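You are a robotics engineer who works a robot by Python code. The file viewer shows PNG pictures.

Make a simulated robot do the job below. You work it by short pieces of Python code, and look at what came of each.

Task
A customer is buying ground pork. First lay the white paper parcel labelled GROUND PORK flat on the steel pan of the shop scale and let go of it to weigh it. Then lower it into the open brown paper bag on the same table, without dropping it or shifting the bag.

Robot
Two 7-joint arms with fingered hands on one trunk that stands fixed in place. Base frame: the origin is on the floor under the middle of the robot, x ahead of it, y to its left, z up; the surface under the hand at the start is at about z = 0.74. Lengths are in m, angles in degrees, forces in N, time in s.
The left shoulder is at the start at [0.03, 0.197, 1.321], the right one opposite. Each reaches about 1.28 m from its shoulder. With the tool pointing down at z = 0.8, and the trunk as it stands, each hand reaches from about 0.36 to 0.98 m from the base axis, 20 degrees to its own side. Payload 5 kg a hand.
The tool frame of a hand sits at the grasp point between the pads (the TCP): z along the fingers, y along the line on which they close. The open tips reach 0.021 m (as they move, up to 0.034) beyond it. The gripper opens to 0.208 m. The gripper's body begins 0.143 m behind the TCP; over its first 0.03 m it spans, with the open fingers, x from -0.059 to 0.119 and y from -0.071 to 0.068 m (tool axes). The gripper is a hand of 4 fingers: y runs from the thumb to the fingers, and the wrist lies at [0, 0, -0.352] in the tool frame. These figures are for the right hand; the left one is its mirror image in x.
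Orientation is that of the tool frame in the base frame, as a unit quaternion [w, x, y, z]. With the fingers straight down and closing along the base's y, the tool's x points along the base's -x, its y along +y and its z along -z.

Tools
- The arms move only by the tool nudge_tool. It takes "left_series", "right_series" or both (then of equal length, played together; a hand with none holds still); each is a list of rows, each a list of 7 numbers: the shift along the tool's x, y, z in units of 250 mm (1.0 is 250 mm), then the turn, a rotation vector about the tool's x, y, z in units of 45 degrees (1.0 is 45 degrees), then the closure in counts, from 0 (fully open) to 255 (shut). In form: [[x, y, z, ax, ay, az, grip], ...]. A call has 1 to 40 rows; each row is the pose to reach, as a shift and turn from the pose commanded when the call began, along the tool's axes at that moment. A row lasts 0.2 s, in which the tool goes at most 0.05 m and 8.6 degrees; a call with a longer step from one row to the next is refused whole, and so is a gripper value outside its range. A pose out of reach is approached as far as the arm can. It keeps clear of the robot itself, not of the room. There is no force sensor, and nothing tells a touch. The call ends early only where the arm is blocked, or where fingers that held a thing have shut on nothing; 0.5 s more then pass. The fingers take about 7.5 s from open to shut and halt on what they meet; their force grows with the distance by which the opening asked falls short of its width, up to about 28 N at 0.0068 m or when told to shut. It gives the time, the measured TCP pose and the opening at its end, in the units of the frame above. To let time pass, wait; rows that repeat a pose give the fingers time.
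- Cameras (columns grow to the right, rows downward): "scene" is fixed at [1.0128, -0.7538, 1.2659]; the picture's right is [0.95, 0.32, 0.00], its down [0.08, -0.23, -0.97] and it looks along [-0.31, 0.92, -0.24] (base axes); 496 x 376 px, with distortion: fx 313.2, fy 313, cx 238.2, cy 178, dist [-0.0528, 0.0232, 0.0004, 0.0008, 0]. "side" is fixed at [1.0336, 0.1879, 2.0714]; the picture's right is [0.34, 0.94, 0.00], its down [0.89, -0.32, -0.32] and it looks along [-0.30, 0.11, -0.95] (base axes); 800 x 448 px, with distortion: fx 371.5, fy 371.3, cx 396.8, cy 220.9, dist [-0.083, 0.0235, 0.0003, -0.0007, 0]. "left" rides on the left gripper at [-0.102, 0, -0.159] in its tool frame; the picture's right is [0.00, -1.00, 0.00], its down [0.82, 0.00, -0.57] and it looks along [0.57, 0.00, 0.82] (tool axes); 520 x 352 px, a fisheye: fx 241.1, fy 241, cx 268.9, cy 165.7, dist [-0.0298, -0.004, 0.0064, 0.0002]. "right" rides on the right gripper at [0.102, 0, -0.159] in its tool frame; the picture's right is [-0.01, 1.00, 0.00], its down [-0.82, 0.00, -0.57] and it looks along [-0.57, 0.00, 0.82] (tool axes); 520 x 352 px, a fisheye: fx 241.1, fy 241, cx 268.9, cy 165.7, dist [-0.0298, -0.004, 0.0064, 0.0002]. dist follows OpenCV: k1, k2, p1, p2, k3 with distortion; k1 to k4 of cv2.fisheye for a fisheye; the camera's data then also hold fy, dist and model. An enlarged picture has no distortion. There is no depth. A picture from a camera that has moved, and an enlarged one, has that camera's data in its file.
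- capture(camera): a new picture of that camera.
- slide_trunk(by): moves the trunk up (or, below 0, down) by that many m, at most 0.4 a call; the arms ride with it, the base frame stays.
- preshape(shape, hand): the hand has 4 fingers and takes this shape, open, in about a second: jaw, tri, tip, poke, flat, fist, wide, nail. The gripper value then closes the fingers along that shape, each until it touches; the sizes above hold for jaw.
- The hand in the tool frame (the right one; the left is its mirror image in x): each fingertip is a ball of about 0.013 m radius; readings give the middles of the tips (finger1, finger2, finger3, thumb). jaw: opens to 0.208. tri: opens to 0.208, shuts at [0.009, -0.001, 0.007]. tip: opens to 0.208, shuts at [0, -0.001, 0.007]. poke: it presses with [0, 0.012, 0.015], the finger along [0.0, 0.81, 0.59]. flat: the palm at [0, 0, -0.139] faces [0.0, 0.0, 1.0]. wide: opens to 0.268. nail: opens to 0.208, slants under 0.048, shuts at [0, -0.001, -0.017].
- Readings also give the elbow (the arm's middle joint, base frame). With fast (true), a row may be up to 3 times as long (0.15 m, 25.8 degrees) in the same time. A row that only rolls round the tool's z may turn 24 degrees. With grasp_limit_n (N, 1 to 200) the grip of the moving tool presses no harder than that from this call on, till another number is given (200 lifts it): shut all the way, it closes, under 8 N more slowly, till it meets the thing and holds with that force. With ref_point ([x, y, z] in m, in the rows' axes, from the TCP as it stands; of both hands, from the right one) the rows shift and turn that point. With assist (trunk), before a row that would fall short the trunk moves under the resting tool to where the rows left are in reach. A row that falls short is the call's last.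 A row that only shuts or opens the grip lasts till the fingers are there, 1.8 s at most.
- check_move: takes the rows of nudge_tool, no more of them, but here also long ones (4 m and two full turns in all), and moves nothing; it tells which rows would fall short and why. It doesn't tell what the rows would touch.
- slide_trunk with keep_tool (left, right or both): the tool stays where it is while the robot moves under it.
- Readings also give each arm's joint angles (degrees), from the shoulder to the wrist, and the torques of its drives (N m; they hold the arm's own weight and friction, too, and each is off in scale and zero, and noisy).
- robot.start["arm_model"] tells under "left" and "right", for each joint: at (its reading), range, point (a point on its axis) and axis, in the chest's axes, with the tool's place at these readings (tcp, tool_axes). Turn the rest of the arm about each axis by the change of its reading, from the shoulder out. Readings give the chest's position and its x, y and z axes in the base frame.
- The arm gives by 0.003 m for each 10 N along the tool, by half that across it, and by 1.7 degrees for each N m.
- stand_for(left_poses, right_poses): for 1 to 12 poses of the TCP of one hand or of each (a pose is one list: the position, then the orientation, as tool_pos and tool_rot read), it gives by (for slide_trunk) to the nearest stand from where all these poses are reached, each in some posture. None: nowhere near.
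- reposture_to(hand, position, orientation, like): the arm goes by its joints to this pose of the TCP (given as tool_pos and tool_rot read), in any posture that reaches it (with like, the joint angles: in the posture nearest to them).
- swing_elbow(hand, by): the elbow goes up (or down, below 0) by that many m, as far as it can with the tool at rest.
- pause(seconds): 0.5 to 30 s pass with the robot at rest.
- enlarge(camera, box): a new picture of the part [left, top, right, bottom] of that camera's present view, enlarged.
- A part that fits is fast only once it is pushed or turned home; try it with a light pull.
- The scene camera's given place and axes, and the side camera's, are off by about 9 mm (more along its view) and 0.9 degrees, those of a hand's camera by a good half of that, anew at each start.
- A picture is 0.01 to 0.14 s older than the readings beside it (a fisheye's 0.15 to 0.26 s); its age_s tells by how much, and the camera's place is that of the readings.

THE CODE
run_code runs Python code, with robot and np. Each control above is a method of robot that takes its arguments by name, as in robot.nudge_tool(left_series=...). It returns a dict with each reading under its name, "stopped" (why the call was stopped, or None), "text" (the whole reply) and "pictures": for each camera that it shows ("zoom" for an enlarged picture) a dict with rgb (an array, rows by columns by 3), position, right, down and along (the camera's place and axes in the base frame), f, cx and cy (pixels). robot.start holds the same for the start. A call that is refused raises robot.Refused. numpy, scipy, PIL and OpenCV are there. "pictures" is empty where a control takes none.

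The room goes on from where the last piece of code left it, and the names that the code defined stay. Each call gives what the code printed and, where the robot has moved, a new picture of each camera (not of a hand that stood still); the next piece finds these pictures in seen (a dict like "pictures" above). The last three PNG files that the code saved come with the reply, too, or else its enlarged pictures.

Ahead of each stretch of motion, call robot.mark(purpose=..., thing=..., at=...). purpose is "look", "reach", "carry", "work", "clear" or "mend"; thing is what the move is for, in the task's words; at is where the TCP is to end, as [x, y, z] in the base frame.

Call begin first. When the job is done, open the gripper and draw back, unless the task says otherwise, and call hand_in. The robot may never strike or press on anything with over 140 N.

Request:
begin()

```text
The code runs in /workdir/runs/start0.
clock: 0.0
left_tool_pos: [0.6604, 0.6196, 1.4009]
left_tool_rot: [-0.001, 0.0, 1.0, -0.001]
left_opening: 0.2079
left_shape: jaw
left_fingertips: [[-0.037, 0.1171, 0.0078], [-0.0001, 0.117, 0.0083], [0.0375, 0.1171, 0.0082], [-0.0003, -0.1195, 0.0064]]
left_joint angles: [9.7, 27.2, -22.2, 50.4, -7.5, 94.1, 59.9]
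left_joint torques: [-21.99, -55.4, -1.45, -32.31, -0.33, -0.37, 0.37]
left_elbow: [0.2764, 0.3934, 1.6836]
right_tool_pos: [0.7133, -0.0229, 1.4057]
right_tool_rot: [-0.001, 0.0, 1.0, -0.002]
right_opening: 0.2077
right_shape: jaw
right_fingertips: [[0.037, 0.116, 0.0099], [0.0003, 0.1163, 0.009], [-0.0366, 0.1167, 0.0088], [-0.0008, -0.1196, 0.0058]]
right_joint angles: [-23.3, 33.9, 2.7, 63.9, -19.5, 91.0, -63.2]
right_joint torques: [-17.53, -42.09, 5.75, -20.58, 0.29, 0.05, 0.02]
right_elbow: [0.3063, -0.2097, 1.7141]
trunk travel left (down, up): [-0.173, 0.317]
chest position: [0.0048, 0.0016, 1.3188]
chest axes: [[1.0, -0.0002, -0.004], [0.0002, 1.0, -0.0019], [0.004, 0.0019, 1.0]]
at 0 s; pictures: scene, right, left, side
```

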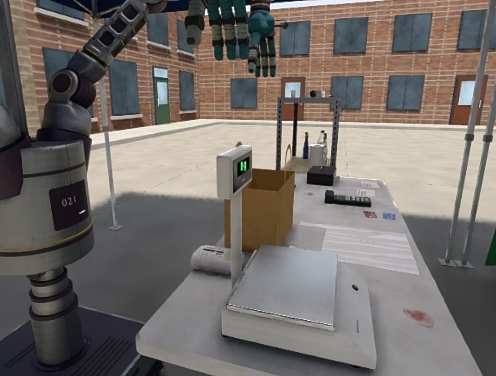

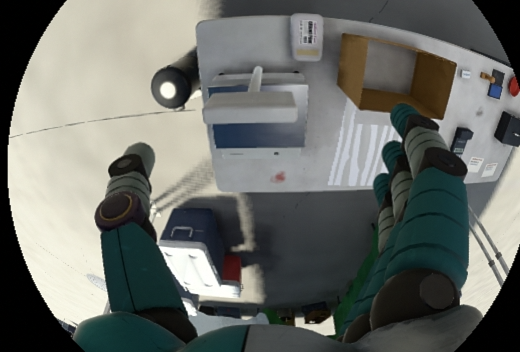

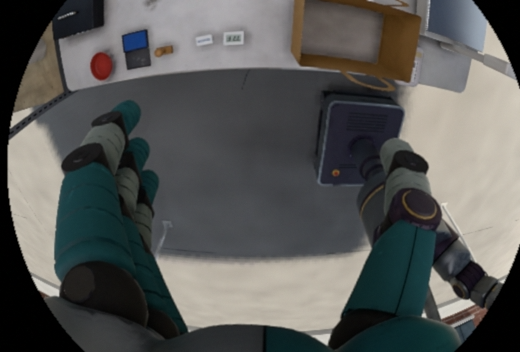

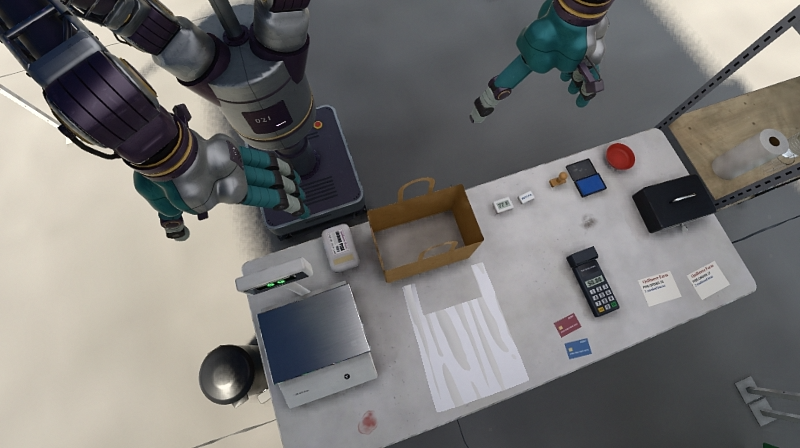

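```python
from PIL import Image
print(robot.start.keys())
for k,v in robot.start['pictures'].items():
    print(k,{a:(b if a!='rgb' else b.shape) for a,b in v.items()})
print(robot.start['arm_model'])
z1=robot.enlarge(camera='side',box=[300,200,400,290])
z2=robot.enlarge(camera='scene',box=[170,215,270,290])
z3=robot.enlarge(camera='right',box=[265,0,355,80])
for z in (z1,z2,z3):
    print({a:(b if a!='rgb' else b.shape) for a,b in z['pictures']['zoom'].items()})
```

```text
dict_keys(['stopped', 'text', 'clock', 'left_tool_pos', 'left_tool_rot', 'left_opening', 'left_shape', 'left_fingertips', 'left_joint angles', 'left_joint torques', 'left_elbow', 'right_tool_pos', 'right_tool_rot', 'right_opening', 'right_shape', 'right_fingertips', 'right_joint angles', 'right_joint torques', 'right_elbow', 'trunk travel left (down, up)', 'chest position', 'chest axes', 'pictures', 'arm_model'])
scene {'position': array([ 1.0128, -0.7538,  1.2659]), 'right': array([0.9472, 0.3205, 0.    ]), 'down': array([ 0.0776, -0.2292, -0.9703]), 'along': array([-0.311 ,  0.9191, -0.242 ]), 'f': 313.2, 'cx': 238.2, 'cy': 178.0, 'fy': 313.0, 'dist': array([-0.0528,  0.0232,  0.0004,  0.0008,  0.    ]), 'model': 'radial', 'age_s': 0.102, 'rgb': (376, 496, 3)}
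right {'position': array([ 0.6115, -0.0215,  1.5637]), 'right': array([ 5.e-03,  1.e+00, -9.e-04]), 'down': array([ 0.8206, -0.0035,  0.5716]), 'along': array([ 0.5716, -0.0037, -0.8206]), 'f': 241.1, 'cx': 268.9, 'cy': 165.7, 'fy': 241.0, 'dist': array([-0.0298, -0.004 ,  0.0064,  0.0002]), 'model': 'fisheye', 'age_s': 0.177, 'rgb': (352, 520, 3)}
left {'position': array([0.7625, 0.6199, 1.5603]), 'right': array([ 3.7e-03, -1.0e+00,  8.0e-04]), 'down': array([-0.8197, -0.0025,  0.5728]), 'along': array([-0.5729, -0.0027, -0.8197]), 'f': 241.1, 'cx': 268.9, 'cy': 165.7, 'fy': 241.0, 'dist': array([-0.0298, -0.004 ,  0.0064,  0.0002]), 'model': 'fisheye', 'age_s': 0.173, 'rgb': (352, 520, 3)}
side {'position': array([1.0336, 0.1879, 2.0714]), 'right': array([0.3356, 0.942 , 0.    ]), 'down': array([ 0.892 , -0.3178, -0.3214]), 'along': array([-0.3028,  0.1079, -0.9469]), 'f': 371.5, 'cx': 396.8, 'cy': 220.9, 'fy': 371.3, 'dist': array([-0.083 ,  0.0235,  0.0003, -0.0007,  0.    ]), 'model': 'radial', 'age_s': 0.108, 'rgb': (448, 800, 3)}
{'left': {'at': [9.72, 27.18, -22.23, 50.38, -7.5, 94.13, 59.94], 'range': [[-129.0, 129.0], [-84.0, 118.0], [-147.0, 147.0], [2.0, 147.0], [-164.0, 164.0], [-115.0, 115.0], [-172.0, 172.0]], 'point': [[0.0253, 0.1337, -0.1651], [0.0247, 0.1944, 0.0022], [0.0888, 0.2484, 0.1187], [0.2708, 0.3888, 0.366], [0.3869, 0.4625, 0.4198], [0.646, 0.6125, 0.4436], [0.6465, 0.6126, 0.3736]], 'axis': [[-0.0038, 0.3412, 0.94], [-0.1674, 0.9265, -0.3369], [-0.4469, -0.3759, -0.8118], [-0.4874, 0.8632, -0.1315], [-0.8628, -0.4992, -0.0794], [-0.5007, 0.8656, -0.0013], [-0.007, -0.0025, 1.0]], 'slides': [False, False, False, False, False, False, False], 'tcp': [0.6485, 0.6134, 0.0915], 'tool_axes': [[-1.0, 0.0002, -0.007], [0.0002, 1.0, 0.0025], [0.007,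 0.0025, -1.0]]}, 'right': {'at': [-23.3, 33.89, 2.67, 63.94, -19.54, 90.97, -63.22], 'range': [[-129.0, 129.0], [-84.0, 118.0], [-147.0, 147.0], [2.0, 147.0], [-164.0, 164.0], [-115.0, 115.0], [-172.0, 172.0]], 'point': [[0.0253, -0.138, -0.1656], [0.0247, -0.1993, 0.0015], [0.0977, -0.2107, 0.1245], [0.3001, -0.2139, 0.3947], [0.4318, -0.1636, 0.4388], [0.6998, -0.0284, 0.4461], [0.7003, -0.0282, 0.3761]], 'axis': [[0.0038, 0.3447, -0.9387], [-0.3968, 0.8622, 0.315], [0.5086, -0.0791, 0.8573], [-0.4319, 0.838, 0.3336], [0.8926, 0.4503, 0.0244], [-0.4504, 0.8928, -0.0009], [0.007, 0.0026, -1.0]], 'slides': [False, False, False, False, False, False, False], 'tcp': [0.7023, -0.0274, 0.0939], 'tool_axes': [[-1.0, 0.0001, -0.007], [0.0001, 1.0, 0.0026], [0.007, 0.0026, -1.0]]}}
{'position': array([1.0336, 0.1879, 2.0714]), 'right': array([0.3356, 0.942 , 0.    ]), 'down': array([ 0.892 , -0.3178, -0.3214]), 'along': array([-0.3028,  0.1079, -0.9469]), 'f': 1834.2, 'cx': 632.9, 'cy': 103.9, 'age_s': 0.108, 'rgb': (448, 800, 3)}
{'position': array([ 1.0128, -0.7538,  1.2659]), 'right': array([0.9472, 0.3205, 0.    ]), 'down': array([ 0.0776, -0.2292, -0.9703]), 'along': array([-0.311 ,  0.9191, -0.242 ]), 'f': 1540.8, 'cx': 338.7, 'cy': -181.7, 'age_s': 0.102, 'rgb': (375, 496, 3)}
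{'position': array([ 0.6115, -0.0215,  1.5637]), 'right': array([ 5.e-03,  1.e+00, -9.e-04]), 'down': array([ 0.8206, -0.0035,  0.5716]), 'along': array([ 0.5716, -0.0037, -0.8206]), 'f': 996.9, 'cx': 38.0, 'cy': 891.8, 'age_s': 0.177, 'rgb': (520, 520, 3)}
at 0 s; pictures: 002_zoom.png, 003_zoom.png, 004_zoom.png
```

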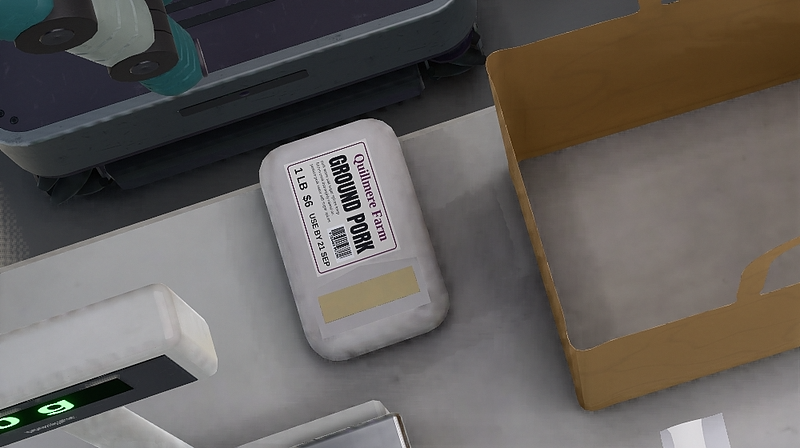

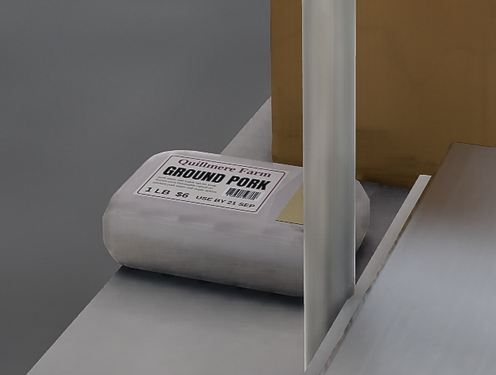

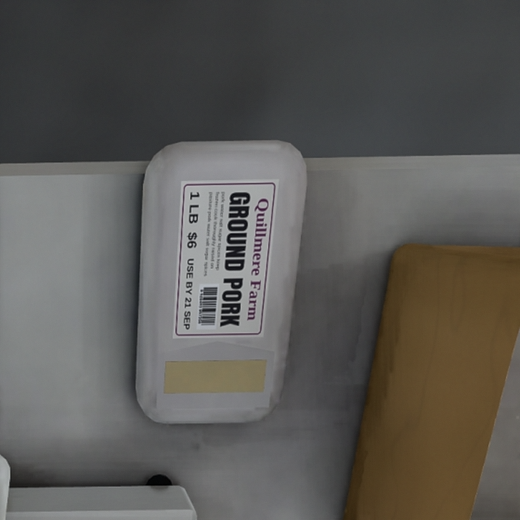

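```python
import cv2
from scipy.spatial.transform import Rotation as R
def ray(c,uv):
    u,v=uv
    K=np.array([[c['f'],0,c['cx']],[0,c.get('fy',c['f']),c['cy']],[0,0,1.]])
    m=c.get('model')
    p=np.array([[[u,v]]],float)
    if m=='fisheye': x,y=cv2.fisheye.undistortPoints(p,K,np.array(c['dist']))[0,0]
    elif m=='radial': x,y=cv2.undistortPoints(p,K,np.array(c['dist']))[0,0]
    else: x,y=(u-c['cx'])/K[0,0],(v-c['cy'])/K[1,1]
    d=x*np.array(c['right'])+y*np.array(c['down'])+np.array(c['along'])
    return np.array(c['position']),d/np.linalg.norm(d)
def tri(*obs):
    A=np.zeros((3,3));b=np.zeros(3);rs=[ray(c,uv) for c,uv in obs]
    for o,d in rs:
        M=np.eye(3)-np.outer(d,d);A+=M;b+=M@o
    p=np.linalg.solve(A,b)
    return p.round(4),[round(float(np.linalg.norm(np.cross(p-o,d))),4) for o,d in rs]
def onz(c,uv,z):
    o,d=ray(c,uv);return (o+d*(z-o[2])/d[2]).round(4)
def proj(c,P):
    P=np.atleast_2d(np.array(P,float))-c['position']
    Q=np.stack([P@c['right'],P@c['down'],P@c['along']],1)
    K=np.array([[c['f'],0,c['cx']],[0,c.get('fy',c['f']),c['cy']],[0,0,1.]])
    m=c.get('model')
    if m=='fisheye': return cv2.fisheye.projectPoints(Q[None],np.zeros(3),np.zeros(3),K,np.array(c['dist']))[0][0]
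    if m=='radial': return cv2.projectPoints(Q,np.zeros(3),np.zeros(3),K,np.array(c['dist']))[0][:,0]
    return np.stack([Q[:,0]/Q[:,2]*K[0,0]+K[0,2],Q[:,1]/Q[:,2]*K[1,1]+K[1,2]],1)
Z1,Z2,Z3=[z['pictures']['zoom'] for z in (z1,z2,z3)]
# label corners
print('near -y',tri((Z1,(286,166)),(Z2,(136,193)),(Z3,(181,181))))
print('near +y',tri((Z1,(365,139)),(Z2,(175,154)),(Z3,(279,180))))
print('far -y',tri((Z1,(318,277)),(Z2,(256,214)),(Z3,(173,339))))
print('far +y',tri((Z1,(399,249)),(Z2,(287,172)),(Z3,(266,338))))
z4=robot.enlarge(camera='side',box=[220,240,400,420])
z5=robot.enlarge(camera='scene',box=[200,130,400,376])
z6=robot.enlarge(camera='right',box=[190,50,320,180])
Z4,Z5,Z6=[z['pictures']['zoom'] for z in (z4,z5,z6)]
```

```text
near -y (array([0.5937, 0.0734, 0.7874]), [0.0118, 0.0026, 0.0109])
near +y (array([0.5934, 0.1346, 0.7866]), [0.0116, 0.0027, 0.0106])
far -y (array([0.6805, 0.0726, 0.7886]), [0.0107, 0.0041, 0.0113])
far +y (array([0.6796, 0.1344, 0.7882]), [0.0097, 0.0052, 0.0115])
at 0 s; pictures: 005_zoom.png, 006_zoom.png, 007_zoom.png
```

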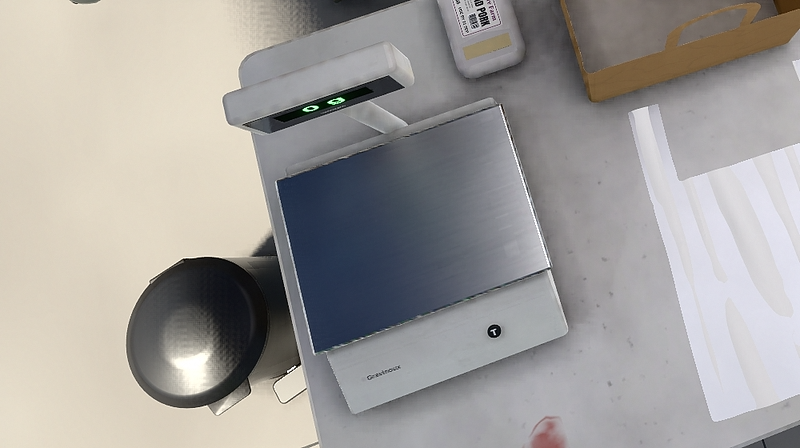

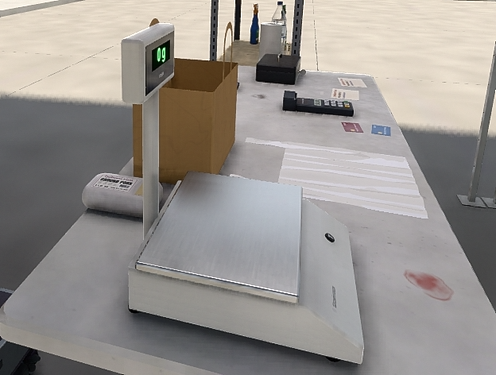

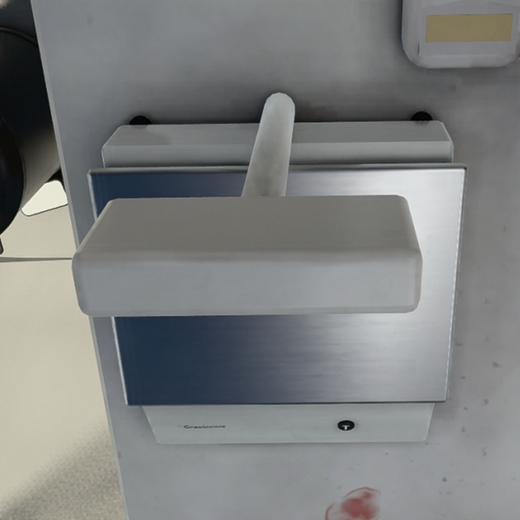

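```python
print('pan near -y',tri((Z4,(277,181)),(Z5,(135,265)),(Z6,(88,171))))
print('pan near +y',tri((Z4,(501,104)),(Z5,(187,172)),(Z6,(466,167))))
print('pan far -y',tri((Z4,(314,353)),(Z5,(298,297)),(Z6,(126,405))))
print('pan far +y',tri((Z4,(551,268)),(Z5,(303,187)),(Z6,(447,402))))
print('T',tri((Z4,(494,331)),(Z5,(329.5,237)),(Z6,(346,426))))
z7=robot.enlarge(camera='side',box=[355,165,495,295])
z8=robot.enlarge(camera='scene',box=[205,130,315,260])
z9=robot.enlarge(camera='right',box=[325,10,470,130])
Z7,Z8,Z9=[z['pictures']['zoom'] for z in (z7,z8,z9)]
```

```text
pan near -y (array([ 0.8021, -0.2127,  0.8438]), [0.0108, 0.0045, 0.0098])
pan near +y (array([0.8003, 0.101 , 0.8412]), [0.0081, 0.0056, 0.0106])
pan far -y (array([ 1.0242, -0.212 ,  0.8492]), [0.0081, 0.0048, 0.0089])
pan far +y (array([1.0252, 0.1013, 0.8456]), [0.0053, 0.0049, 0.0081])
T (array([1.0736, 0.004 , 0.8102]), [0.005, 0.0057, 0.0088])
at 0 s; pictures: 008_zoom.png, 009_zoom.png, 010_zoom.png
```

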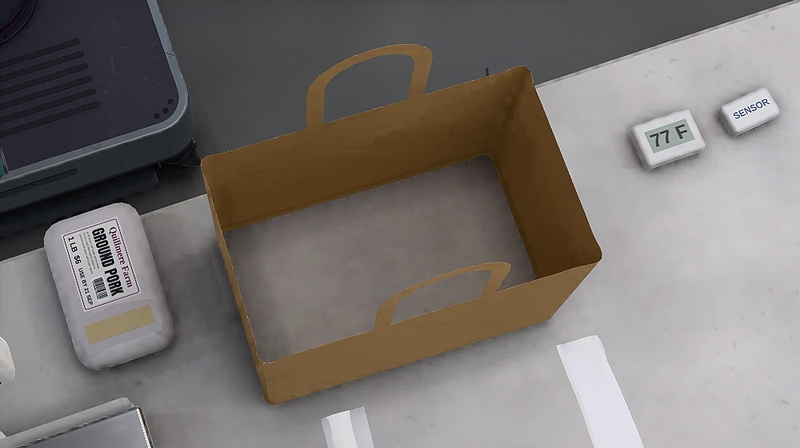

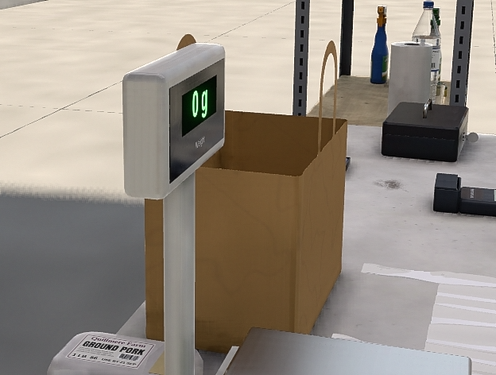

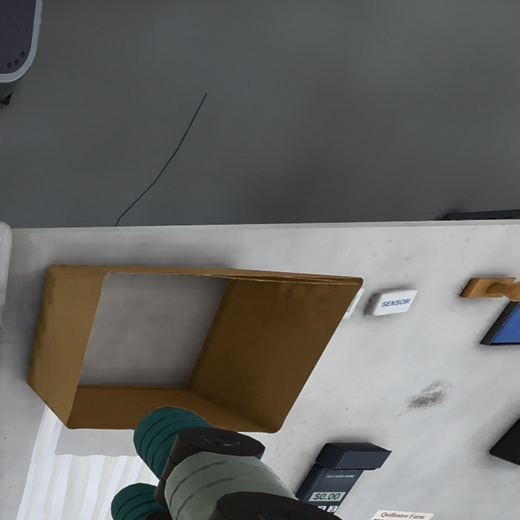

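```python
z10=robot.enlarge(camera='left',box=[280,0,440,110])
z11=robot.enlarge(camera='left',box=[80,0,260,110])
z12=robot.enlarge(camera='side',box=[480,130,660,240])
Z10,Z11,Z12=[z['pictures']['zoom'] for z in (z10,z11,z12)]
```

```text
at 0 s; pictures: 011_zoom.png, 012_zoom.png, 013_zoom.png
```

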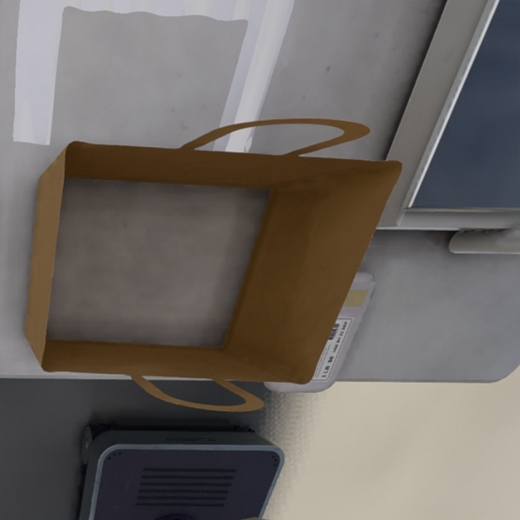

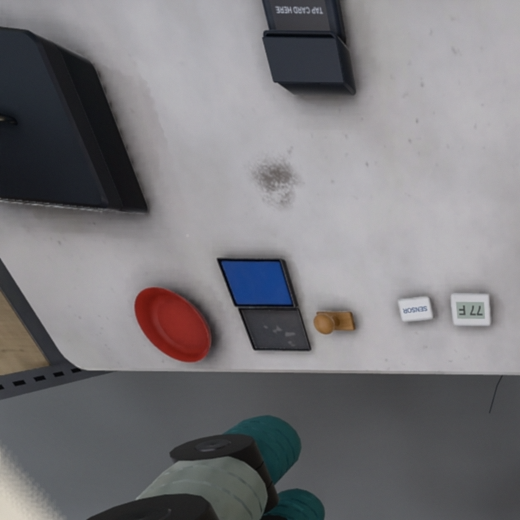

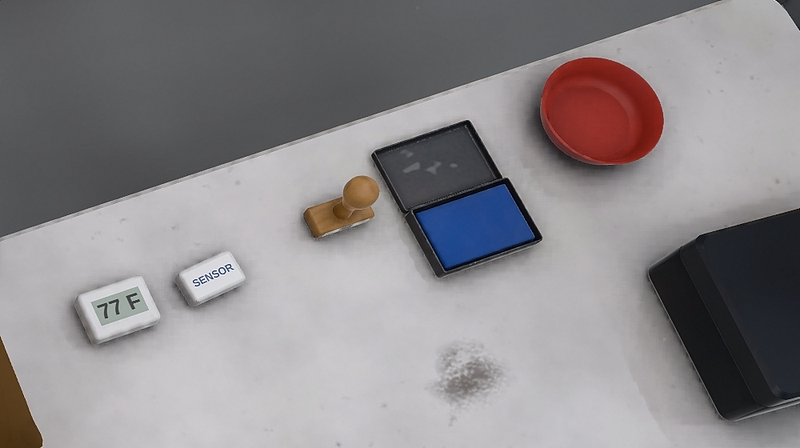

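```python
from scipy.optimize import least_squares
for z,n in [(Z1,'side'),(Z2,'scene'),(Z3,'right'),(Z4,'side'),(Z5,'scene'),(Z6,'right'),(Z7,'side'),(Z8,'scene'),(Z9,'right'),(Z10,'left'),(Z11,'left'),(Z12,'side')]: z['name']=n
pts={
'lab n-':[(Z1,(286,166)),(Z2,(136,193)),(Z3,(181,181))],
'lab n+':[(Z1,(365,139)),(Z2,(175,154)),(Z3,(279,180))],
'lab f-':[(Z1,(318,277)),(Z2,(256,214)),(Z3,(173,339))],
'lab f+':[(Z1,(399,249)),(Z2,(287,172)),(Z3,(266,338))],
'pan n-':[(Z4,(277,181)),(Z5,(135,265)),(Z6,(88,171))],
'pan n+':[(Z4,(501,104)),(Z5,(187,172)),(Z6,(466,167)),(Z10,(408,209))],
'pan f-':[(Z4,(314,353)),(Z5,(298,297)),(Z6,(126,405))],
'pan f+':[(Z4,(551,268)),(Z5,(303,187)),(Z6,(447,402))],
'T':[(Z4,(494,331)),(Z5,(329.5,237)),(Z6,(346,426))],
'bag n-':[(Z7,(203,158)),(Z9,(106,273)),(Z10,(309,382))],
'bag n+':[(Z7,(529,67)),(Z9,(362,279)),(Z10,(44,370))],
'bag f-':[(Z7,(263,362)),(Z9,(70,428)),(Z10,(401,162)),(Z8,(300,176))],
'bag f+':[(Z7,(601,260)),(Z9,(277,431)),(Z10,(70,143)),(Z8,(347,120))],
'sensor':[(Z12,(213,275)),(Z11,(416,310)),(Z9,(396,302))],
'stain':[(Z12,(468,375)),(Z11,(274,178)),(Z9,(428,397)),(Z8,(390,184))],
'knob':[(Z12,(361,192)),(Z11,(324,323))],
'blue':[(Z12,(475,226)),(Z11,(257,283))],
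}
cams=['side','scene','right','left']
def adj(c,x):
    i=cams.index(c['name']);d=x[6*i:6*i+6]
    M=np.array([c['right'],c['down'],c['along']]).T
    M2=M@R.from_rotvec(d[3:]).as_matrix()
    o=dict(c);o['position']=np.array(c['position'])+M@d[:3];o['right'],o['down'],o['along']=M2.T
    return o
def BA(pts,known={},zk={}):
    names=list(pts)
    x0=np.concatenate([np.zeros(24)]+[tri(*pts[n])[0] if n not in known else known[n] for n in names])
    def res(x):
        r=[]
        for i,cn in enumerate(cams):
            s=1 if i<2 else .6
            r+=list(x[6*i:6*i+3]/(np.array([.0045,.0045,.007])*s))+list(x[6*i+3:6*i+6]/(np.radians(.52)*s))
        for k,n in enumerate(names):
            P=x[24+3*k:27+3*k]
            for c,uv in pts[n]:
                r+=list((proj(adj(c,x),P)[0]-uv)/2.)
            if n in known: r+=list((P-known[n])/.002)
            if n in zk: r.append((P[2]-zk[n][0])/zk[n][1])
        return np.array(r)
    s=least_squares(res,x0)
    print('cost',s.cost,len(s.fun))
    for i,cn in enumerate(cams): print(cn,s.x[6*i:6*i+3].round(4),np.degrees(s.x[6*i+3:6*i+6]).round(2))
    for k,n in enumerate(names): print(n,s.x[24+3*k:27+3*k].round(4))
    return s.x[:24]
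X=BA(pts,zk={'stain':(.74,.005)})
```

```text
cost 16.384734302968543 131
side [-0.0012  0.002   0.0053] [-0.63 -0.04 -0.52]
scene [ 0.001  -0.0022 -0.0095] [0.14 0.57 0.23]
right [ 0.0009 -0.0011 -0.0006] [ 0.1  -0.08  0.4 ]
left [-0.0006 -0.0003  0.0008] [-0.14  0.28 -0.33]
lab n- [0.6022 0.0727 0.7896]
lab n+ [0.6022 0.1337 0.7894]
lab f- [0.6887 0.0721 0.7894]
lab f+ [0.6882 0.1337 0.7896]
pan n- [ 0.8091 -0.2135  0.8404]
pan n+ [0.8087 0.1007 0.842 ]
pan f- [ 1.0331 -0.2131  0.8437]
pan f+ [1.0346 0.1016 0.8427]
T [1.0837 0.004  0.8059]
bag n- [0.6391 0.2295 0.9792]
bag n+ [0.6502 0.5436 0.9782]
bag f- [0.8332 0.2244 0.9799]
bag f+ [0.8433 0.5357 0.979 ]
sensor [0.7003 0.8308 0.7607]
stain [0.8713 1.0273 0.7425]
knob [0.6832 0.9748 0.813 ]
blue [0.7371 1.0993 0.7569]
at 0 s; pictures: none, as the robot has not moved
```

```python
A1,A2,A3,A4,A5,A6,A7,A8,A9,A10=[adj(z,X) for z in (Z1,Z2,Z3,Z4,Z5,Z6,Z7,Z8,Z9,Z10)]
print('parcel side cam z=.765')
for uv in [(260,170),(305,335),(398,140),(449,305),(290,141),(370,118),(335,361),(430,332)]: print(uv,onz(A1,uv,.768))
print('right cam')
for uv in [(143,185),(136,395),(307,175),(281,395),(180,141),(280,141),(165,423),(250,423)]: print(uv,onz(A3,uv,.768))
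print('table near edge',onz(A1,(0,268),.74),onz(A1,(490,108),.74),onz(A3,(0,163),.74),onz(A3,(519,153),.74),onz(A10,(0,378),.74),onz(A10,(490,382),.74))
print('head top near-y',tri((A4,(224,95)),(A6,(108,198))))
print('head top near+y',tri((A4,(388,42)),(A6,(405,196))))
print('head top far-y',tri((A4,(230,124)),(A6,(74,255)),(A8,(164,75))))
print('head top far+y',tri((A4,(394,73)),(A6,(420,252)),(A8,(223,45))))
print('handle near top',tri((A7,(368,50)),(A10,(218,411)),(A8,(187,34))))
print('handle far top',tri((A7,(448,271)),(A10,(298,119)),(A8,(331,41))))
print('bag bottom',onz(A7,(270,404),.74),onz(A7,(550,319),.74),onz(A9,(50,265),.74),onz(A9,(27,381),.74),onz(A10,(38,180),.74),onz(A10,(27,337),.74))
print('pole',onz(A6,(280,95),.80),onz(A2,(328,335),.80))
z13=robot.enlarge(camera='scene',box=[180,235,245,285])
z14=robot.enlarge(camera='scene',box=[150,0,300,100])
z15=robot.enlarge(camera='side',box=[110,100,330,260])
```

```text
parcel side cam z=.765
(260, 170) [0.5918 0.0525 0.768 ]
(305, 335) [0.7207 0.0501 0.768 ]
(398, 140) [0.6028 0.1551 0.768 ]
(449, 305) [0.7335 0.1538 0.768 ]
(290, 141) [0.5775 0.0794 0.768 ]
(370, 118) [0.5797 0.1404 0.768 ]
(335, 361) [0.7457 0.0651 0.768 ]
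(430, 332) [0.7478 0.1351 0.768 ]
right cam
(143, 185) [0.603  0.0493 0.768 ]
(136, 395) [0.7267 0.0503 0.768 ]
(307, 175) [0.599  0.1554 0.768 ]
(281, 395) [0.728 0.155 0.768]
(180, 141) [0.5804 0.0718 0.768 ]
(280, 141) [0.5811 0.1357 0.768 ]
(165, 423) [0.7455 0.0723 0.768 ]
(250, 423) [0.7463 0.1346 0.768 ]
table near edge [ 0.5922 -0.1519  0.74  ] [0.592  0.2278 0.74  ] [ 0.5897 -0.0442  0.74  ] [0.5883 0.3008 0.74  ] [0.589  0.5809 0.74  ] [ 0.5917 -0.2322  0.74  ]
head top near-y (array([ 0.7514, -0.1453,  1.1131]), [0.0124, 0.0124])
head top near+y (array([0.7515, 0.0233, 1.1074]), [0.0016, 0.0016])
head top far-y (array([ 0.7863, -0.1441,  1.1486]), [0.0081, 0.0194, 0.0136])
head top far+y (array([0.7868, 0.0298, 1.1468]), [0.0113, 0.0185, 0.0113])
handle near top (array([0.6415, 0.3881, 1.1133]), [0.0061, 0.0055, 0.0038])
handle far top (array([0.8378, 0.387 , 1.1096]), [0.0097, 0.0097, 0.0055])
bag bottom [0.8327 0.2238 0.74  ] [0.8446 0.5346 0.74  ] [0.6398 0.2311 0.74  ] [0.8298 0.2232 0.74  ] [0.8392 0.5395 0.74  ] [0.6501 0.5408 0.74  ]
pole [ 0.7597 -0.0534  0.8   ] [ 0.7804 -0.0594  0.8   ]
at 0 s; pictures: 014_zoom.png, 015_zoom.png, 016_zoom.png
```

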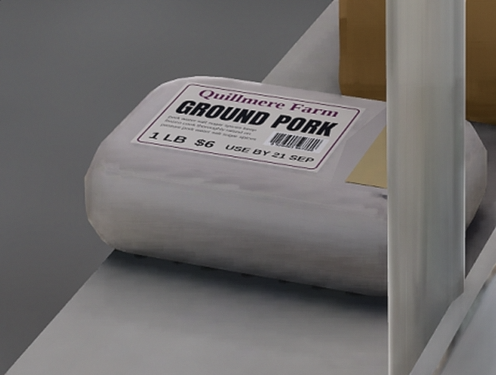

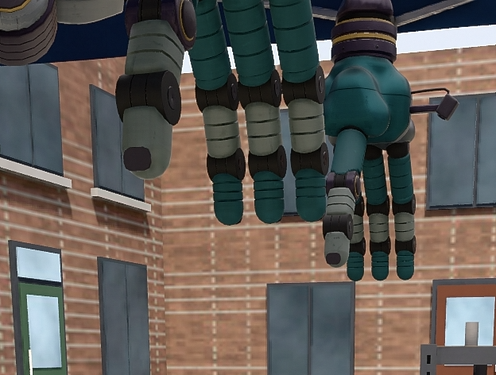

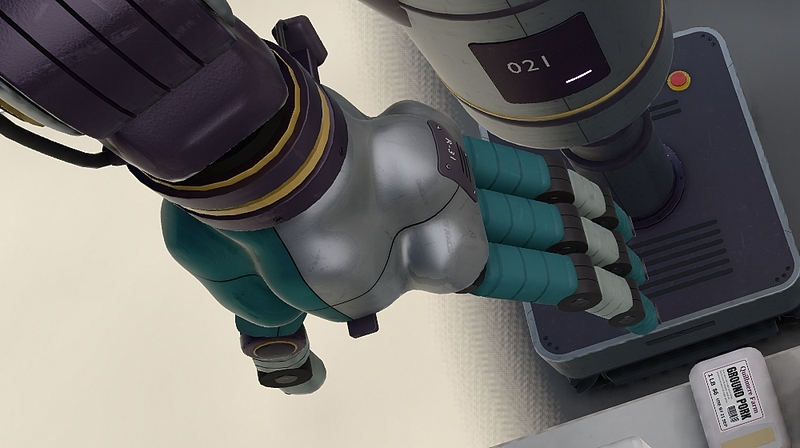

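```python
S=robot.start
cr=S['pictures']['right']
def Rq(q): return R.from_quat([q[1],q[2],q[3],q[0]])
def intool(c,uv,xp,st,hand='right'):
    o,d=ray(c,uv);Rm=Rq(st[hand+'_tool_rot']);p=np.array(st[hand+'_tool_pos'])
    o=Rm.inv().apply(o-p);d=Rm.inv().apply(d)
    return (o+d*(xp-o[0])/d[0]).round(4)
print('finger pip',intool(cr,(436,292),.054,S),'dip',intool(cr,(440,162),.052,S))
print('thumb pip',intool(cr,(116,208),.02,S),'dip',intool(cr,(126,163),.018,S))
z16=robot.enlarge(camera='scene',box=[205,135,270,205])
z17=robot.enlarge(camera='side',box=[228,250,322,305])
z18=robot.enlarge(camera='scene',box=[235,0,300,90])
Z16,Z17,Z18=[z['pictures']['zoom'] for z in (z16,z17,z18)]
Z16['name']='scene';Z17['name']='side';Z18['name']='scene'
```

```text
finger pip [ 0.054   0.0404 -0.142 ] dip [ 0.052   0.0791 -0.084 ]
thumb pip [ 0.02   -0.0834 -0.0801] dip [ 0.018  -0.102  -0.0331]
at 0 s; pictures: 017_zoom.png, 018_zoom.png, 019_zoom.png
```

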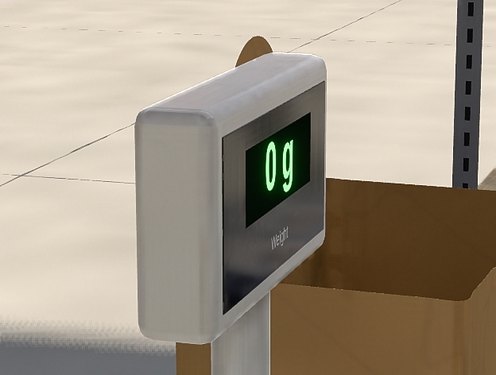

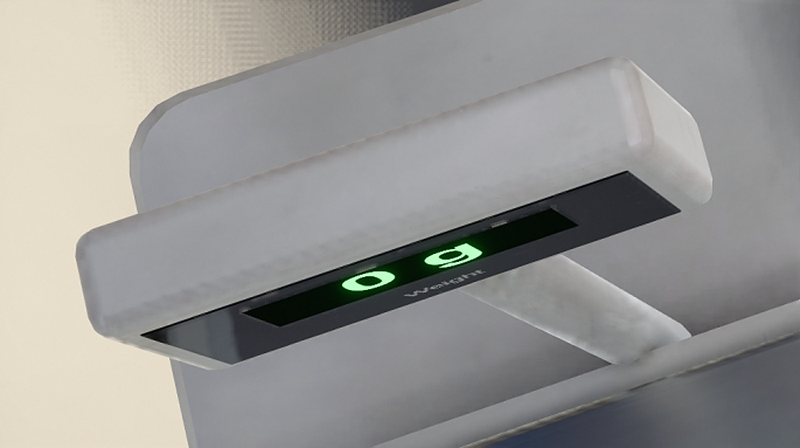

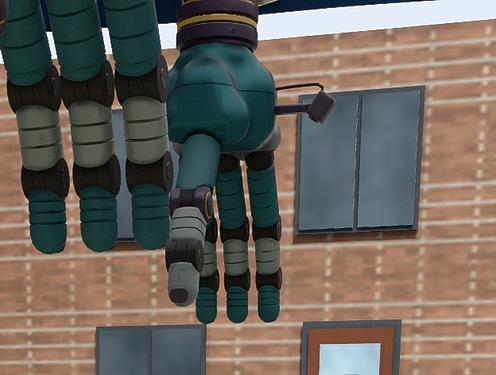

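```python
A16,A17=adj(Z16,X),adj(Z17,X)
for a,b in [((140,335),(222,137)),((628,171),(326,81)),((229,365),(223,314)),((681,211),(324,228))]: print('head face',tri((A17,a),(A16,b)))
R0=R.from_quat([0,1,0,0])
def Ryaw(y): return R.from_euler('z',y,degrees=True)*R0
st=S
def rows_from(poses,st):
    p0=np.array(st['right_tool_pos']);r0=Rq(st['right_tool_rot']);out=[]
    for p,r,g in poses:
        d=r0.inv().apply(np.array(p)-p0)/.25
        a=np.degrees((r0.inv()*r).as_rotvec())/45
        out.append([*map(float,d),*map(float,a),float(g)])
    return out
def ease(n,ramp=.3):
    t=(np.arange(n)+.5)/n
    v=np.minimum(1,np.minimum(t,1-t)/ramp);v=np.sin(v*np.pi/2)
    s=np.cumsum(v);return s/s[-1]
def bez(P,s):
    from scipy.special import comb
    P=np.array(P,float);n=len(P)-1;t=np.linspace(0,1,600)[:,None]
    C=sum(comb(n,i)*t**i*(1-t)**(n-i)*P[i] for i in range(n+1))
    L=np.r_[0,np.cumsum(np.linalg.norm(np.diff(C,axis=0),axis=1))];L/=L[-1]
    return np.stack([np.interp(s,L,C[:,k]) for k in range(3)],1)
def show(st):
    for k in ['stopped','clock','right_tool_pos','right_tool_rot','right_opening','right_fingertips','right_joint angles','right_joint torques','right_elbow','chest position']: print(k,st.get(k))
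p0=np.array(st['right_tool_pos'])
n=17;s=ease(n)
P=bez([p0,[.661,.103,1.30],[.661,.103,1.2],[.661,.103,.89]],s)
poses=[(P[i],R0,min(80,80*(i+1)/14)) for i in range(n)]
rows=rows_from(poses,st)
print(P.round(3),np.linalg.norm(np.diff(P,axis=0),axis=1).max())
ck=robot.check_move(right_series=rows);print(ck['text'])
```

```text
head face (array([ 0.7988, -0.1352,  1.1454]), [0.0004, 0.0004])
head face (array([0.7987, 0.0202, 1.1452]), [0.0005, 0.0005])
head face (array([ 0.7991, -0.1353,  1.0711]), [0.0001, 0.0001])
head face (array([0.7986, 0.0203, 1.0712]), [0.0002, 0.0002])
[[ 0.711 -0.018  1.402]
 [ 0.706 -0.005  1.39 ]
 [ 0.698  0.015  1.37 ]
 [ 0.688  0.038  1.343]
 [ 0.679  0.059  1.308]
 [ 0.673  0.075  1.271]
 [ 0.668  0.086  1.23 ]
 [ 0.665  0.093  1.189]
 [ 0.663  0.098  1.148]
 [ 0.662  0.1    1.106]
 [ 0.662  0.102  1.064]
 [ 0.661  0.103  1.022]
 [ 0.661  0.103  0.981]
 [ 0.661  0.103  0.944]
 [ 0.661  0.103  0.915]
 [ 0.661  0.103  0.896]
 [ 0.661  0.103  0.89 ]] 0.04186698528448912
every row is in reach
right fingertips at the last pose, as now bent (base frame): [[0.624, 0.22, 0.883], [0.661, 0.22, 0.884], [0.698, 0.22, 0.884], [0.661, -0.015, 0.886]]
at 0 s; pictures: scene, side
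```

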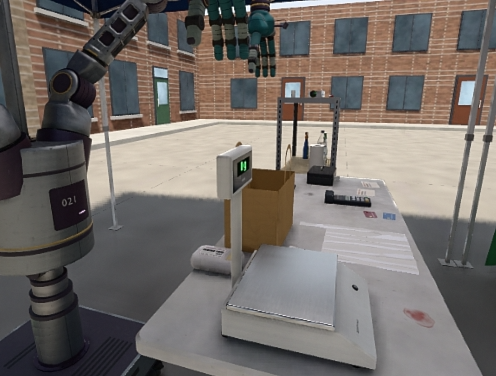

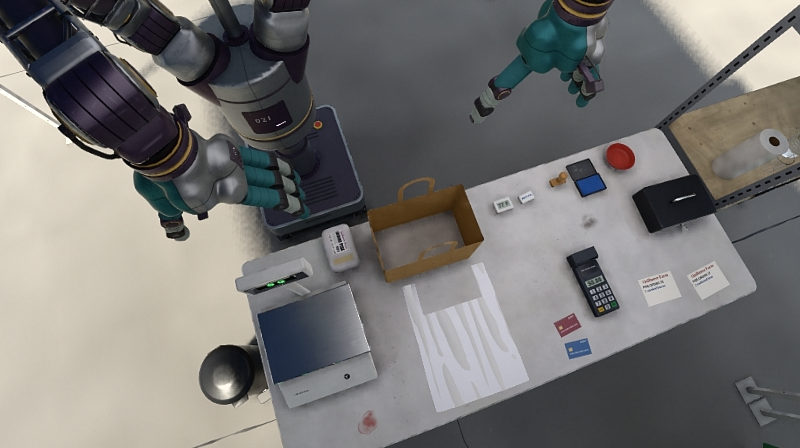

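```python
n=19;s=ease(n)
P=bez([p0,[.661,.103,1.30],[.661,.103,1.2],[.661,.103,.89]],s)
poses=[(P[i],R0,min(80,80*(i+1)/12)) for i in range(n)]
robot.mark(purpose='reach',thing='white paper parcel labelled GROUND PORK',at=[.662,.103,.778])
st=robot.nudge_tool(right_series=rows_from(poses,st));show(st)
```

```text
stopped None
clock 5.0
right_tool_pos [0.6618, 0.1053, 0.892]
right_tool_rot [0.002, 0.001, 1.0, 0.002]
right_opening 0.1425
right_fingertips [[0.0377, 0.0841, 0.0081], [-0.0003, 0.0845, 0.0087], [-0.037, 0.0843, 0.0086], [0.0001, -0.0865, 0.0061]]
right_joint angles [-24.0, 59.6, -2.5, 93.2, -26.9, 37.7, -44.5]
right_joint torques [-17.7, -48.24, 6.06, -14.72, 0.33, 0.09, -0.18]
right_elbow [0.4297, -0.1041, 1.5698]
chest position [0.0058, 0.0029, 1.3186]
at 5 s; pictures: scene, right, side
```

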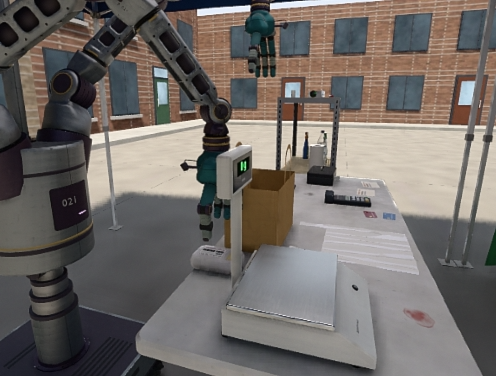

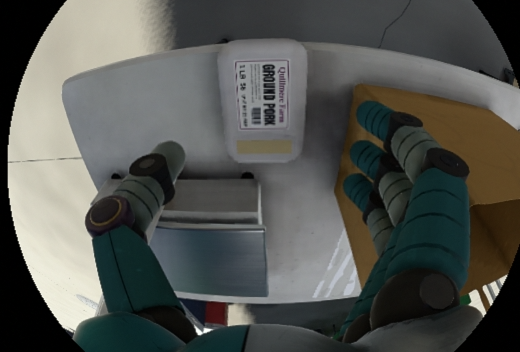

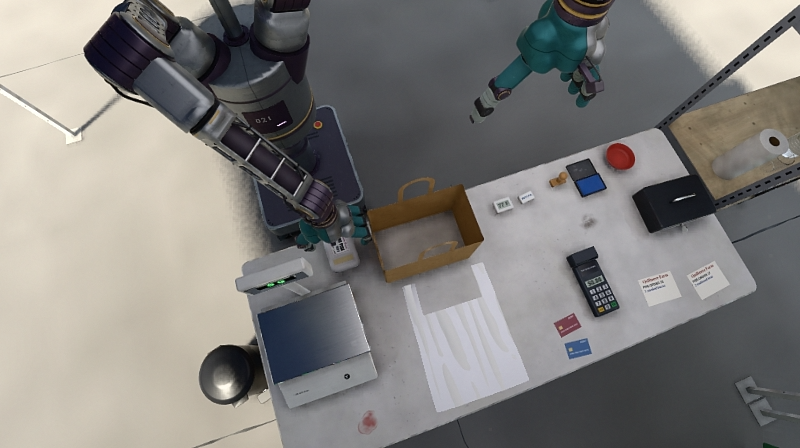

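```python
cr=dict(seen['right']);cr['name']='right';ca=adj(cr,X)
print('finger mcp',intool(ca,(436,292),.054,st),'pip',intool(ca,(449,162),.052,st),'dip',intool(ca,(405,120),.051,st))
print('thumb pip',intool(ca,(105,211),.02,st),'dip',intool(ca,(147,164),.018,st))
za=robot.enlarge(camera='right',box=[195,25,335,175])['pictures']['zoom'];za['name']='right'
zb=robot.enlarge(camera='side',box=[285,185,405,285])['pictures']['zoom'];zb['name']='side'
zc=robot.enlarge(camera='scene',box=[170,130,270,280])['pictures']['zoom'];zc['name']='scene'
st1=st
```

```text
finger mcp [ 0.054   0.0425 -0.1433] pip [ 0.052   0.0902 -0.082 ] dip [ 0.051   0.0898 -0.0312]
thumb pip [ 0.02   -0.0948 -0.0817] dip [ 0.018  -0.087  -0.0306]
at 5 s; pictures: 024_zoom.png, 025_zoom.png, 026_zoom.png
```

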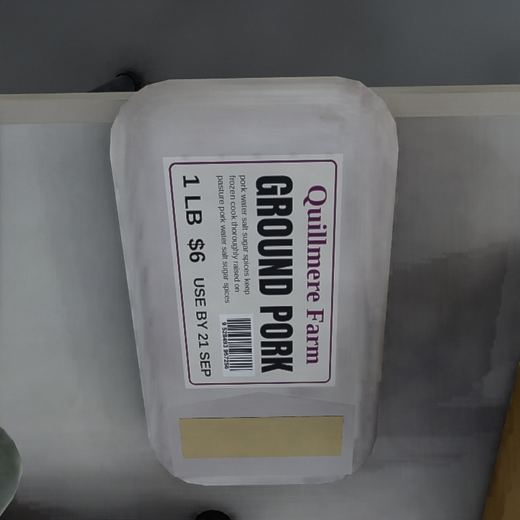

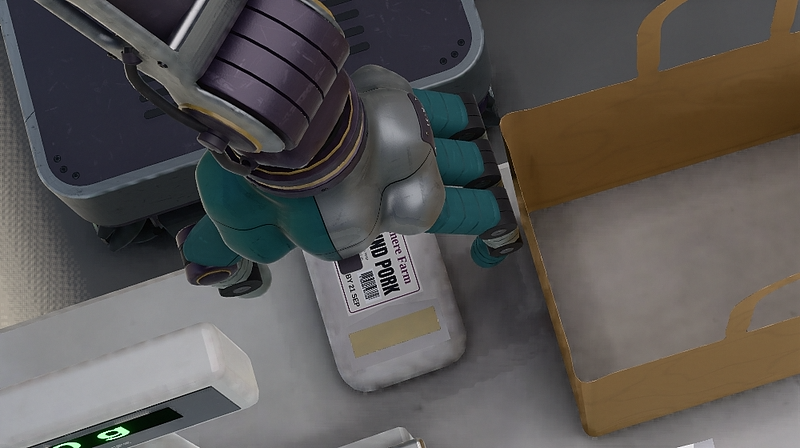

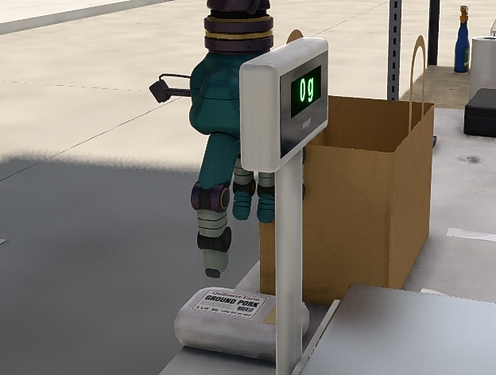

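```python
for k,uv in [('lab n-',(163,157)),('lab n+',(343,155)),('lab f-',(185,389)),('lab f+',(335,388))]: pts[k]=pts[k][:3]+[(za,uv)]
X=BA(pts,zk={'stain':(.74,.005)})
Aa=adj(za,X)
for uv in [(110,130),(148,435),(398,130),(379,435),(160,79),(340,77),(195,484),(330,484)]: print(uv,onz(Aa,uv,.765),onz(Aa,uv,.778))
def q(r): a=r.as_quat();return [float(a[3]),*map(float,a[:3])]
for nm,p,y in [('scale yaw0',[.945,-.056,.867],0),('scale 180',[.895,-.056,.867],180),('scale hi 180',[.895,-.056,1.21],180),('bag yaw0',[.77,.37,.765],-2),('bag 180',[.712,.37,.765],178),('bag hi 180',[.712,.37,1.16],178)]:
    print('R',nm,robot.stand_for(right_poses=[p+q(Ryaw(y))])['text'])
for nm,p,y in [('scale',[.89,-.04,.867],0),('bag',[.712,.385,.765],-2)]:
    print('L',nm,robot.stand_for(left_poses=[p+q(Ryaw(y))])['text'])
zd=robot.enlarge(camera='scene',box=[230,0,300,85])['pictures']['zoom'];zd['name']='scene'
ze=robot.enlarge(camera='scene',box=[170,85,260,200])['pictures']['zoom'];ze['name']='scene'
zf=robot.enlarge(camera='side',box=[460,0,640,130])['pictures']['zoom'];zf['name']='side'
```

```text
cost 19.284628477592065 139
side [-0.0009  0.0022  0.0076] [-0.54 -0.23 -0.51]
scene [ 0.0003 -0.0033 -0.0092] [0.1  0.44 0.4 ]
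right [ 0.0019  0.0001 -0.0002] [ 0.37 -0.23  0.19]
left [0.0005 0.0001 0.0027] [-0.29  0.45 -0.27]
lab n- [0.5993 0.0696 0.7915]
lab n+ [0.5993 0.1306 0.7911]
lab f- [0.686  0.0696 0.7911]
lab f+ [0.6857 0.1309 0.7917]
pan n- [ 0.8067 -0.2151  0.8421]
pan n+ [0.8057 0.0983 0.8434]
pan f- [ 1.0302 -0.2144  0.8446]
pan f+ [1.031  0.0995 0.8429]
T [1.0801 0.0022 0.8062]
bag n- [0.6368 0.227  0.9804]
bag n+ [0.6475 0.5405 0.9777]
bag f- [0.8304 0.222  0.9805]
bag f+ [0.8403 0.5327 0.9785]
sensor [0.6964 0.8274 0.7584]
stain [0.8672 1.0224 0.7416]
knob [0.6797 0.9704 0.8122]
blue [0.7334 1.0941 0.7565]
(110, 130) [0.594  0.0471 0.765 ] [0.5924 0.0498 0.778 ]
(148, 435) [0.7225 0.0465 0.765 ] [0.7151 0.0493 0.778 ]
(398, 130) [0.5952 0.1526 0.765 ] [0.5935 0.1505 0.778 ]
(379, 435) [0.7239 0.1551 0.765 ] [0.7164 0.1529 0.778 ]
(160, 79) [0.5781 0.067  0.765 ] [0.5772 0.0688 0.778 ]
(340, 77) [0.5782 0.1306 0.765 ] [0.5772 0.1295 0.778 ]
(195, 484) [0.7506 0.0665 0.765 ] [0.7418 0.0683 0.778 ]
(330, 484) [0.7514 0.133  0.765 ] [0.7427 0.1318 0.778 ]
R scale yaw0 by: None
R scale 180 by: -0.1
R scale hi 180 by: None
R bag yaw0 by: None
R bag 180 by: None
R bag hi 180 by: None
L scale by: None
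L bag by: 0.0
at 5 s; pictures: scene, side, 035_zoom.png, 036_zoom.png, 037_zoom.png
```

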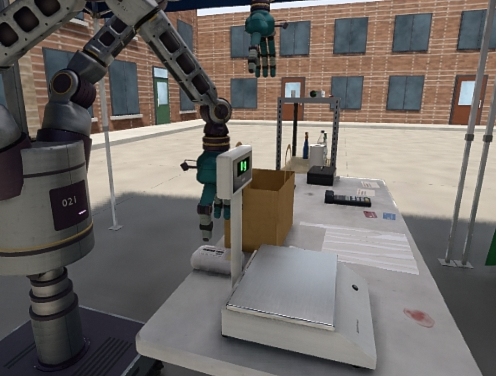

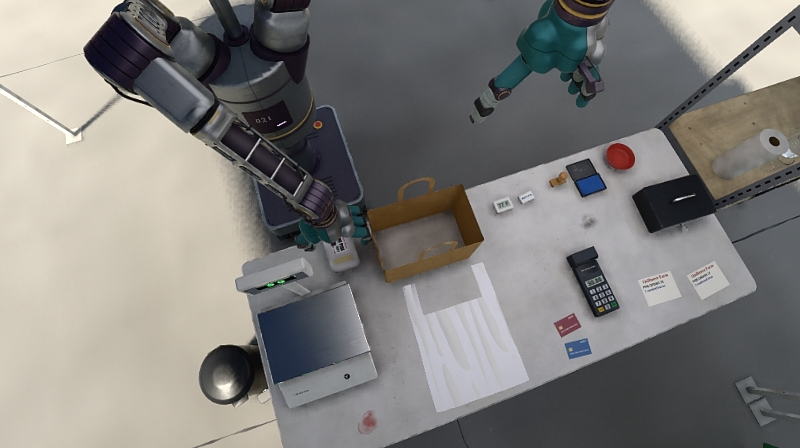

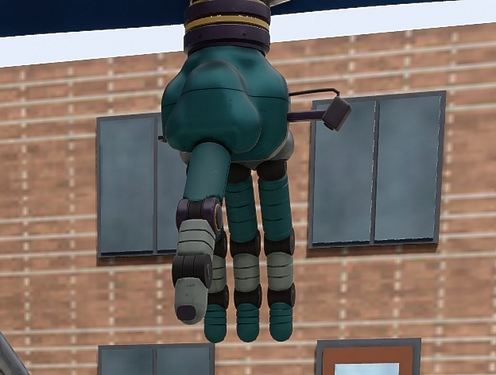

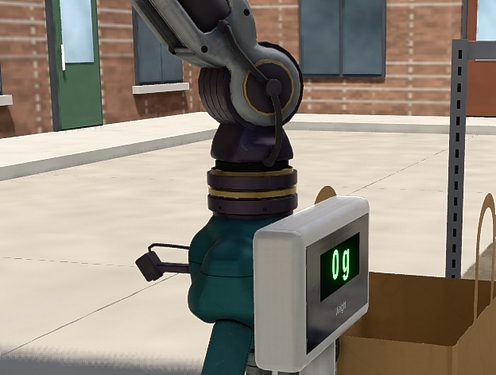

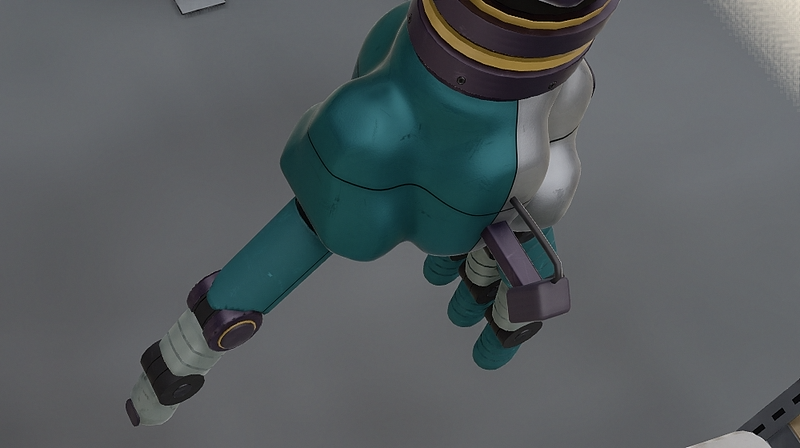

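```python
def rows_from(poses,st,hand='right'):
    p0=np.array(st[hand+'_tool_pos']);r0=Rq(st[hand+'_tool_rot']);out=[]
    for p,r,g in poses:
        d=r0.inv().apply(np.array(p)-p0)/.25
        a=np.degrees((r0.inv()*r).as_rotvec())/45
        out.append([*map(float,d),*map(float,a),float(g)])
    return out
def chk(poses,hand):
    try: return robot.check_move(**{hand+'_series':rows_from(poses,st,hand)})['text']
    except robot.Refused as e: return 'REF '+str(e)
for p in [[.89,-.04,.867],[.885,0,.867],[.875,.02,.867],[.87,.035,.867]]:
    print('L',p,chk([([.8,.25,1.3],R0,0),([p[0],p[1]+.05,1.0],R0,0),(p,R0,0)],'left'))
    print('   ',robot.stand_for(left_poses=[p+q(R0)])['text'])
for p in [[.895,-.056,.867],[.895,0,.867],[.91,0.01,.867],[.875,.02,.867],[.94,-.056,.867]]:
    print('R',p,chk([([.68,.1,1.2],Ryaw(-40),80),([.83,p[1],1.2],Ryaw(-170),80),(p,Ryaw(-179),80)],'right'))
    print('   ',robot.stand_for(right_poses=[p+q(Ryaw(180))])['text'])
print('R bag',chk([([.68,.1,1.2],Ryaw(-40),80),([.7,.2,1.2],Ryaw(-170),80),([.71,.36,1.1],Ryaw(-179),80),([.71,.36,.765],Ryaw(-179),80)],'right'))
```

```text
L [0.89, -0.04, 0.867] left hand would fall short: row 3 (row 3: the arm would meet the other arm; short by 0.07 m and 0.0 degrees; the last pose is in reach with the trunk moved by 0.1 m; with assist the robot looks for a place from which the rows are in reach)
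left fingertips at the last pose, as now bent (base frame): [[0.926, 0.075, 0.861], [0.889, 0.075, 0.861], [0.852, 0.075, 0.861], [0.889, -0.162, 0.863]]
    by: None
L [0.885, 0, 0.867] left hand would fall short: row 3 (row 3: the arm would meet the other arm; short by 0.036 m and 0.0 degrees; the last pose is in reach with the trunk moved by -0.05 m; with assist the robot looks for a place from which the rows are in reach)
left fingertips at the last pose, as now bent (base frame): [[0.921, 0.115, 0.861], [0.884, 0.115, 0.861], [0.847, 0.115, 0.861], [0.884, -0.122, 0.863]]
    by: -0.1
L [0.875, 0.02, 0.867] left hand would fall short: row 3 (row 3: the arm would meet the other arm; short by 0.012 m and 0.0 degrees; the last pose is in reach with the trunk moved by -0.05 m; with assist the robot looks for a place from which the rows are in reach)
left fingertips at the last pose, as now bent (base frame): [[0.911, 0.135, 0.861], [0.874, 0.135, 0.861], [0.837, 0.135, 0.861], [0.874, -0.102, 0.863]]
    by: -0.1
L [0.87, 0.035, 0.867] every row is in reach
left fingertips at the last pose, as now bent (base frame): [[0.906, 0.15, 0.861], [0.869, 0.15, 0.861], [0.832, 0.15, 0.861], [0.869, -0.087, 0.863]]
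    by: -0.1
R [0.895, -0.056, 0.867] every row is in reach
right fingertips at the last pose, as now bent (base frame): [[0.933, -0.14, 0.859], [0.896, -0.141, 0.859], [0.859, -0.141, 0.859], [0.893, 0.03, 0.861]]
    by: -0.1
R [0.895, 0, 0.867] every row is in reach
right fingertips at the last pose, as now bent (base frame): [[0.933, -0.084, 0.859], [0.896, -0.085, 0.859], [0.859, -0.085, 0.859], [0.893, 0.086, 0.861]]
    by: None
R [0.91, 0.01, 0.867] every row is in reach
right fingertips at the last pose, as now bent (base frame): [[0.948, -0.074, 0.859], [0.911, -0.075, 0.859], [0.874, -0.075, 0.859], [0.908, 0.096, 0.861]]
    by: None
R [0.875, 0.02, 0.867] every row is in reach
right fingertips at the last pose, as now bent (base frame): [[0.913, -0.064, 0.859], [0.876, -0.065, 0.859], [0.839, -0.065, 0.859], [0.873, 0.106, 0.861]]
    by: -0.1
R [0.94, -0.056, 0.867] every row is in reach
right fingertips at the last pose, as now bent (base frame): [[0.978, -0.14, 0.858], [0.941, -0.14, 0.858], [0.904, -0.141, 0.859], [0.938, 0.031, 0.86]]
    by: None
R bag every row is in reach
right fingertips at the last pose, as now bent (base frame): [[0.747, 0.276, 0.757], [0.71, 0.275, 0.757], [0.673, 0.274, 0.757], [0.707, 0.446, 0.759]]
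at 5 s; pictures: scene, side
```

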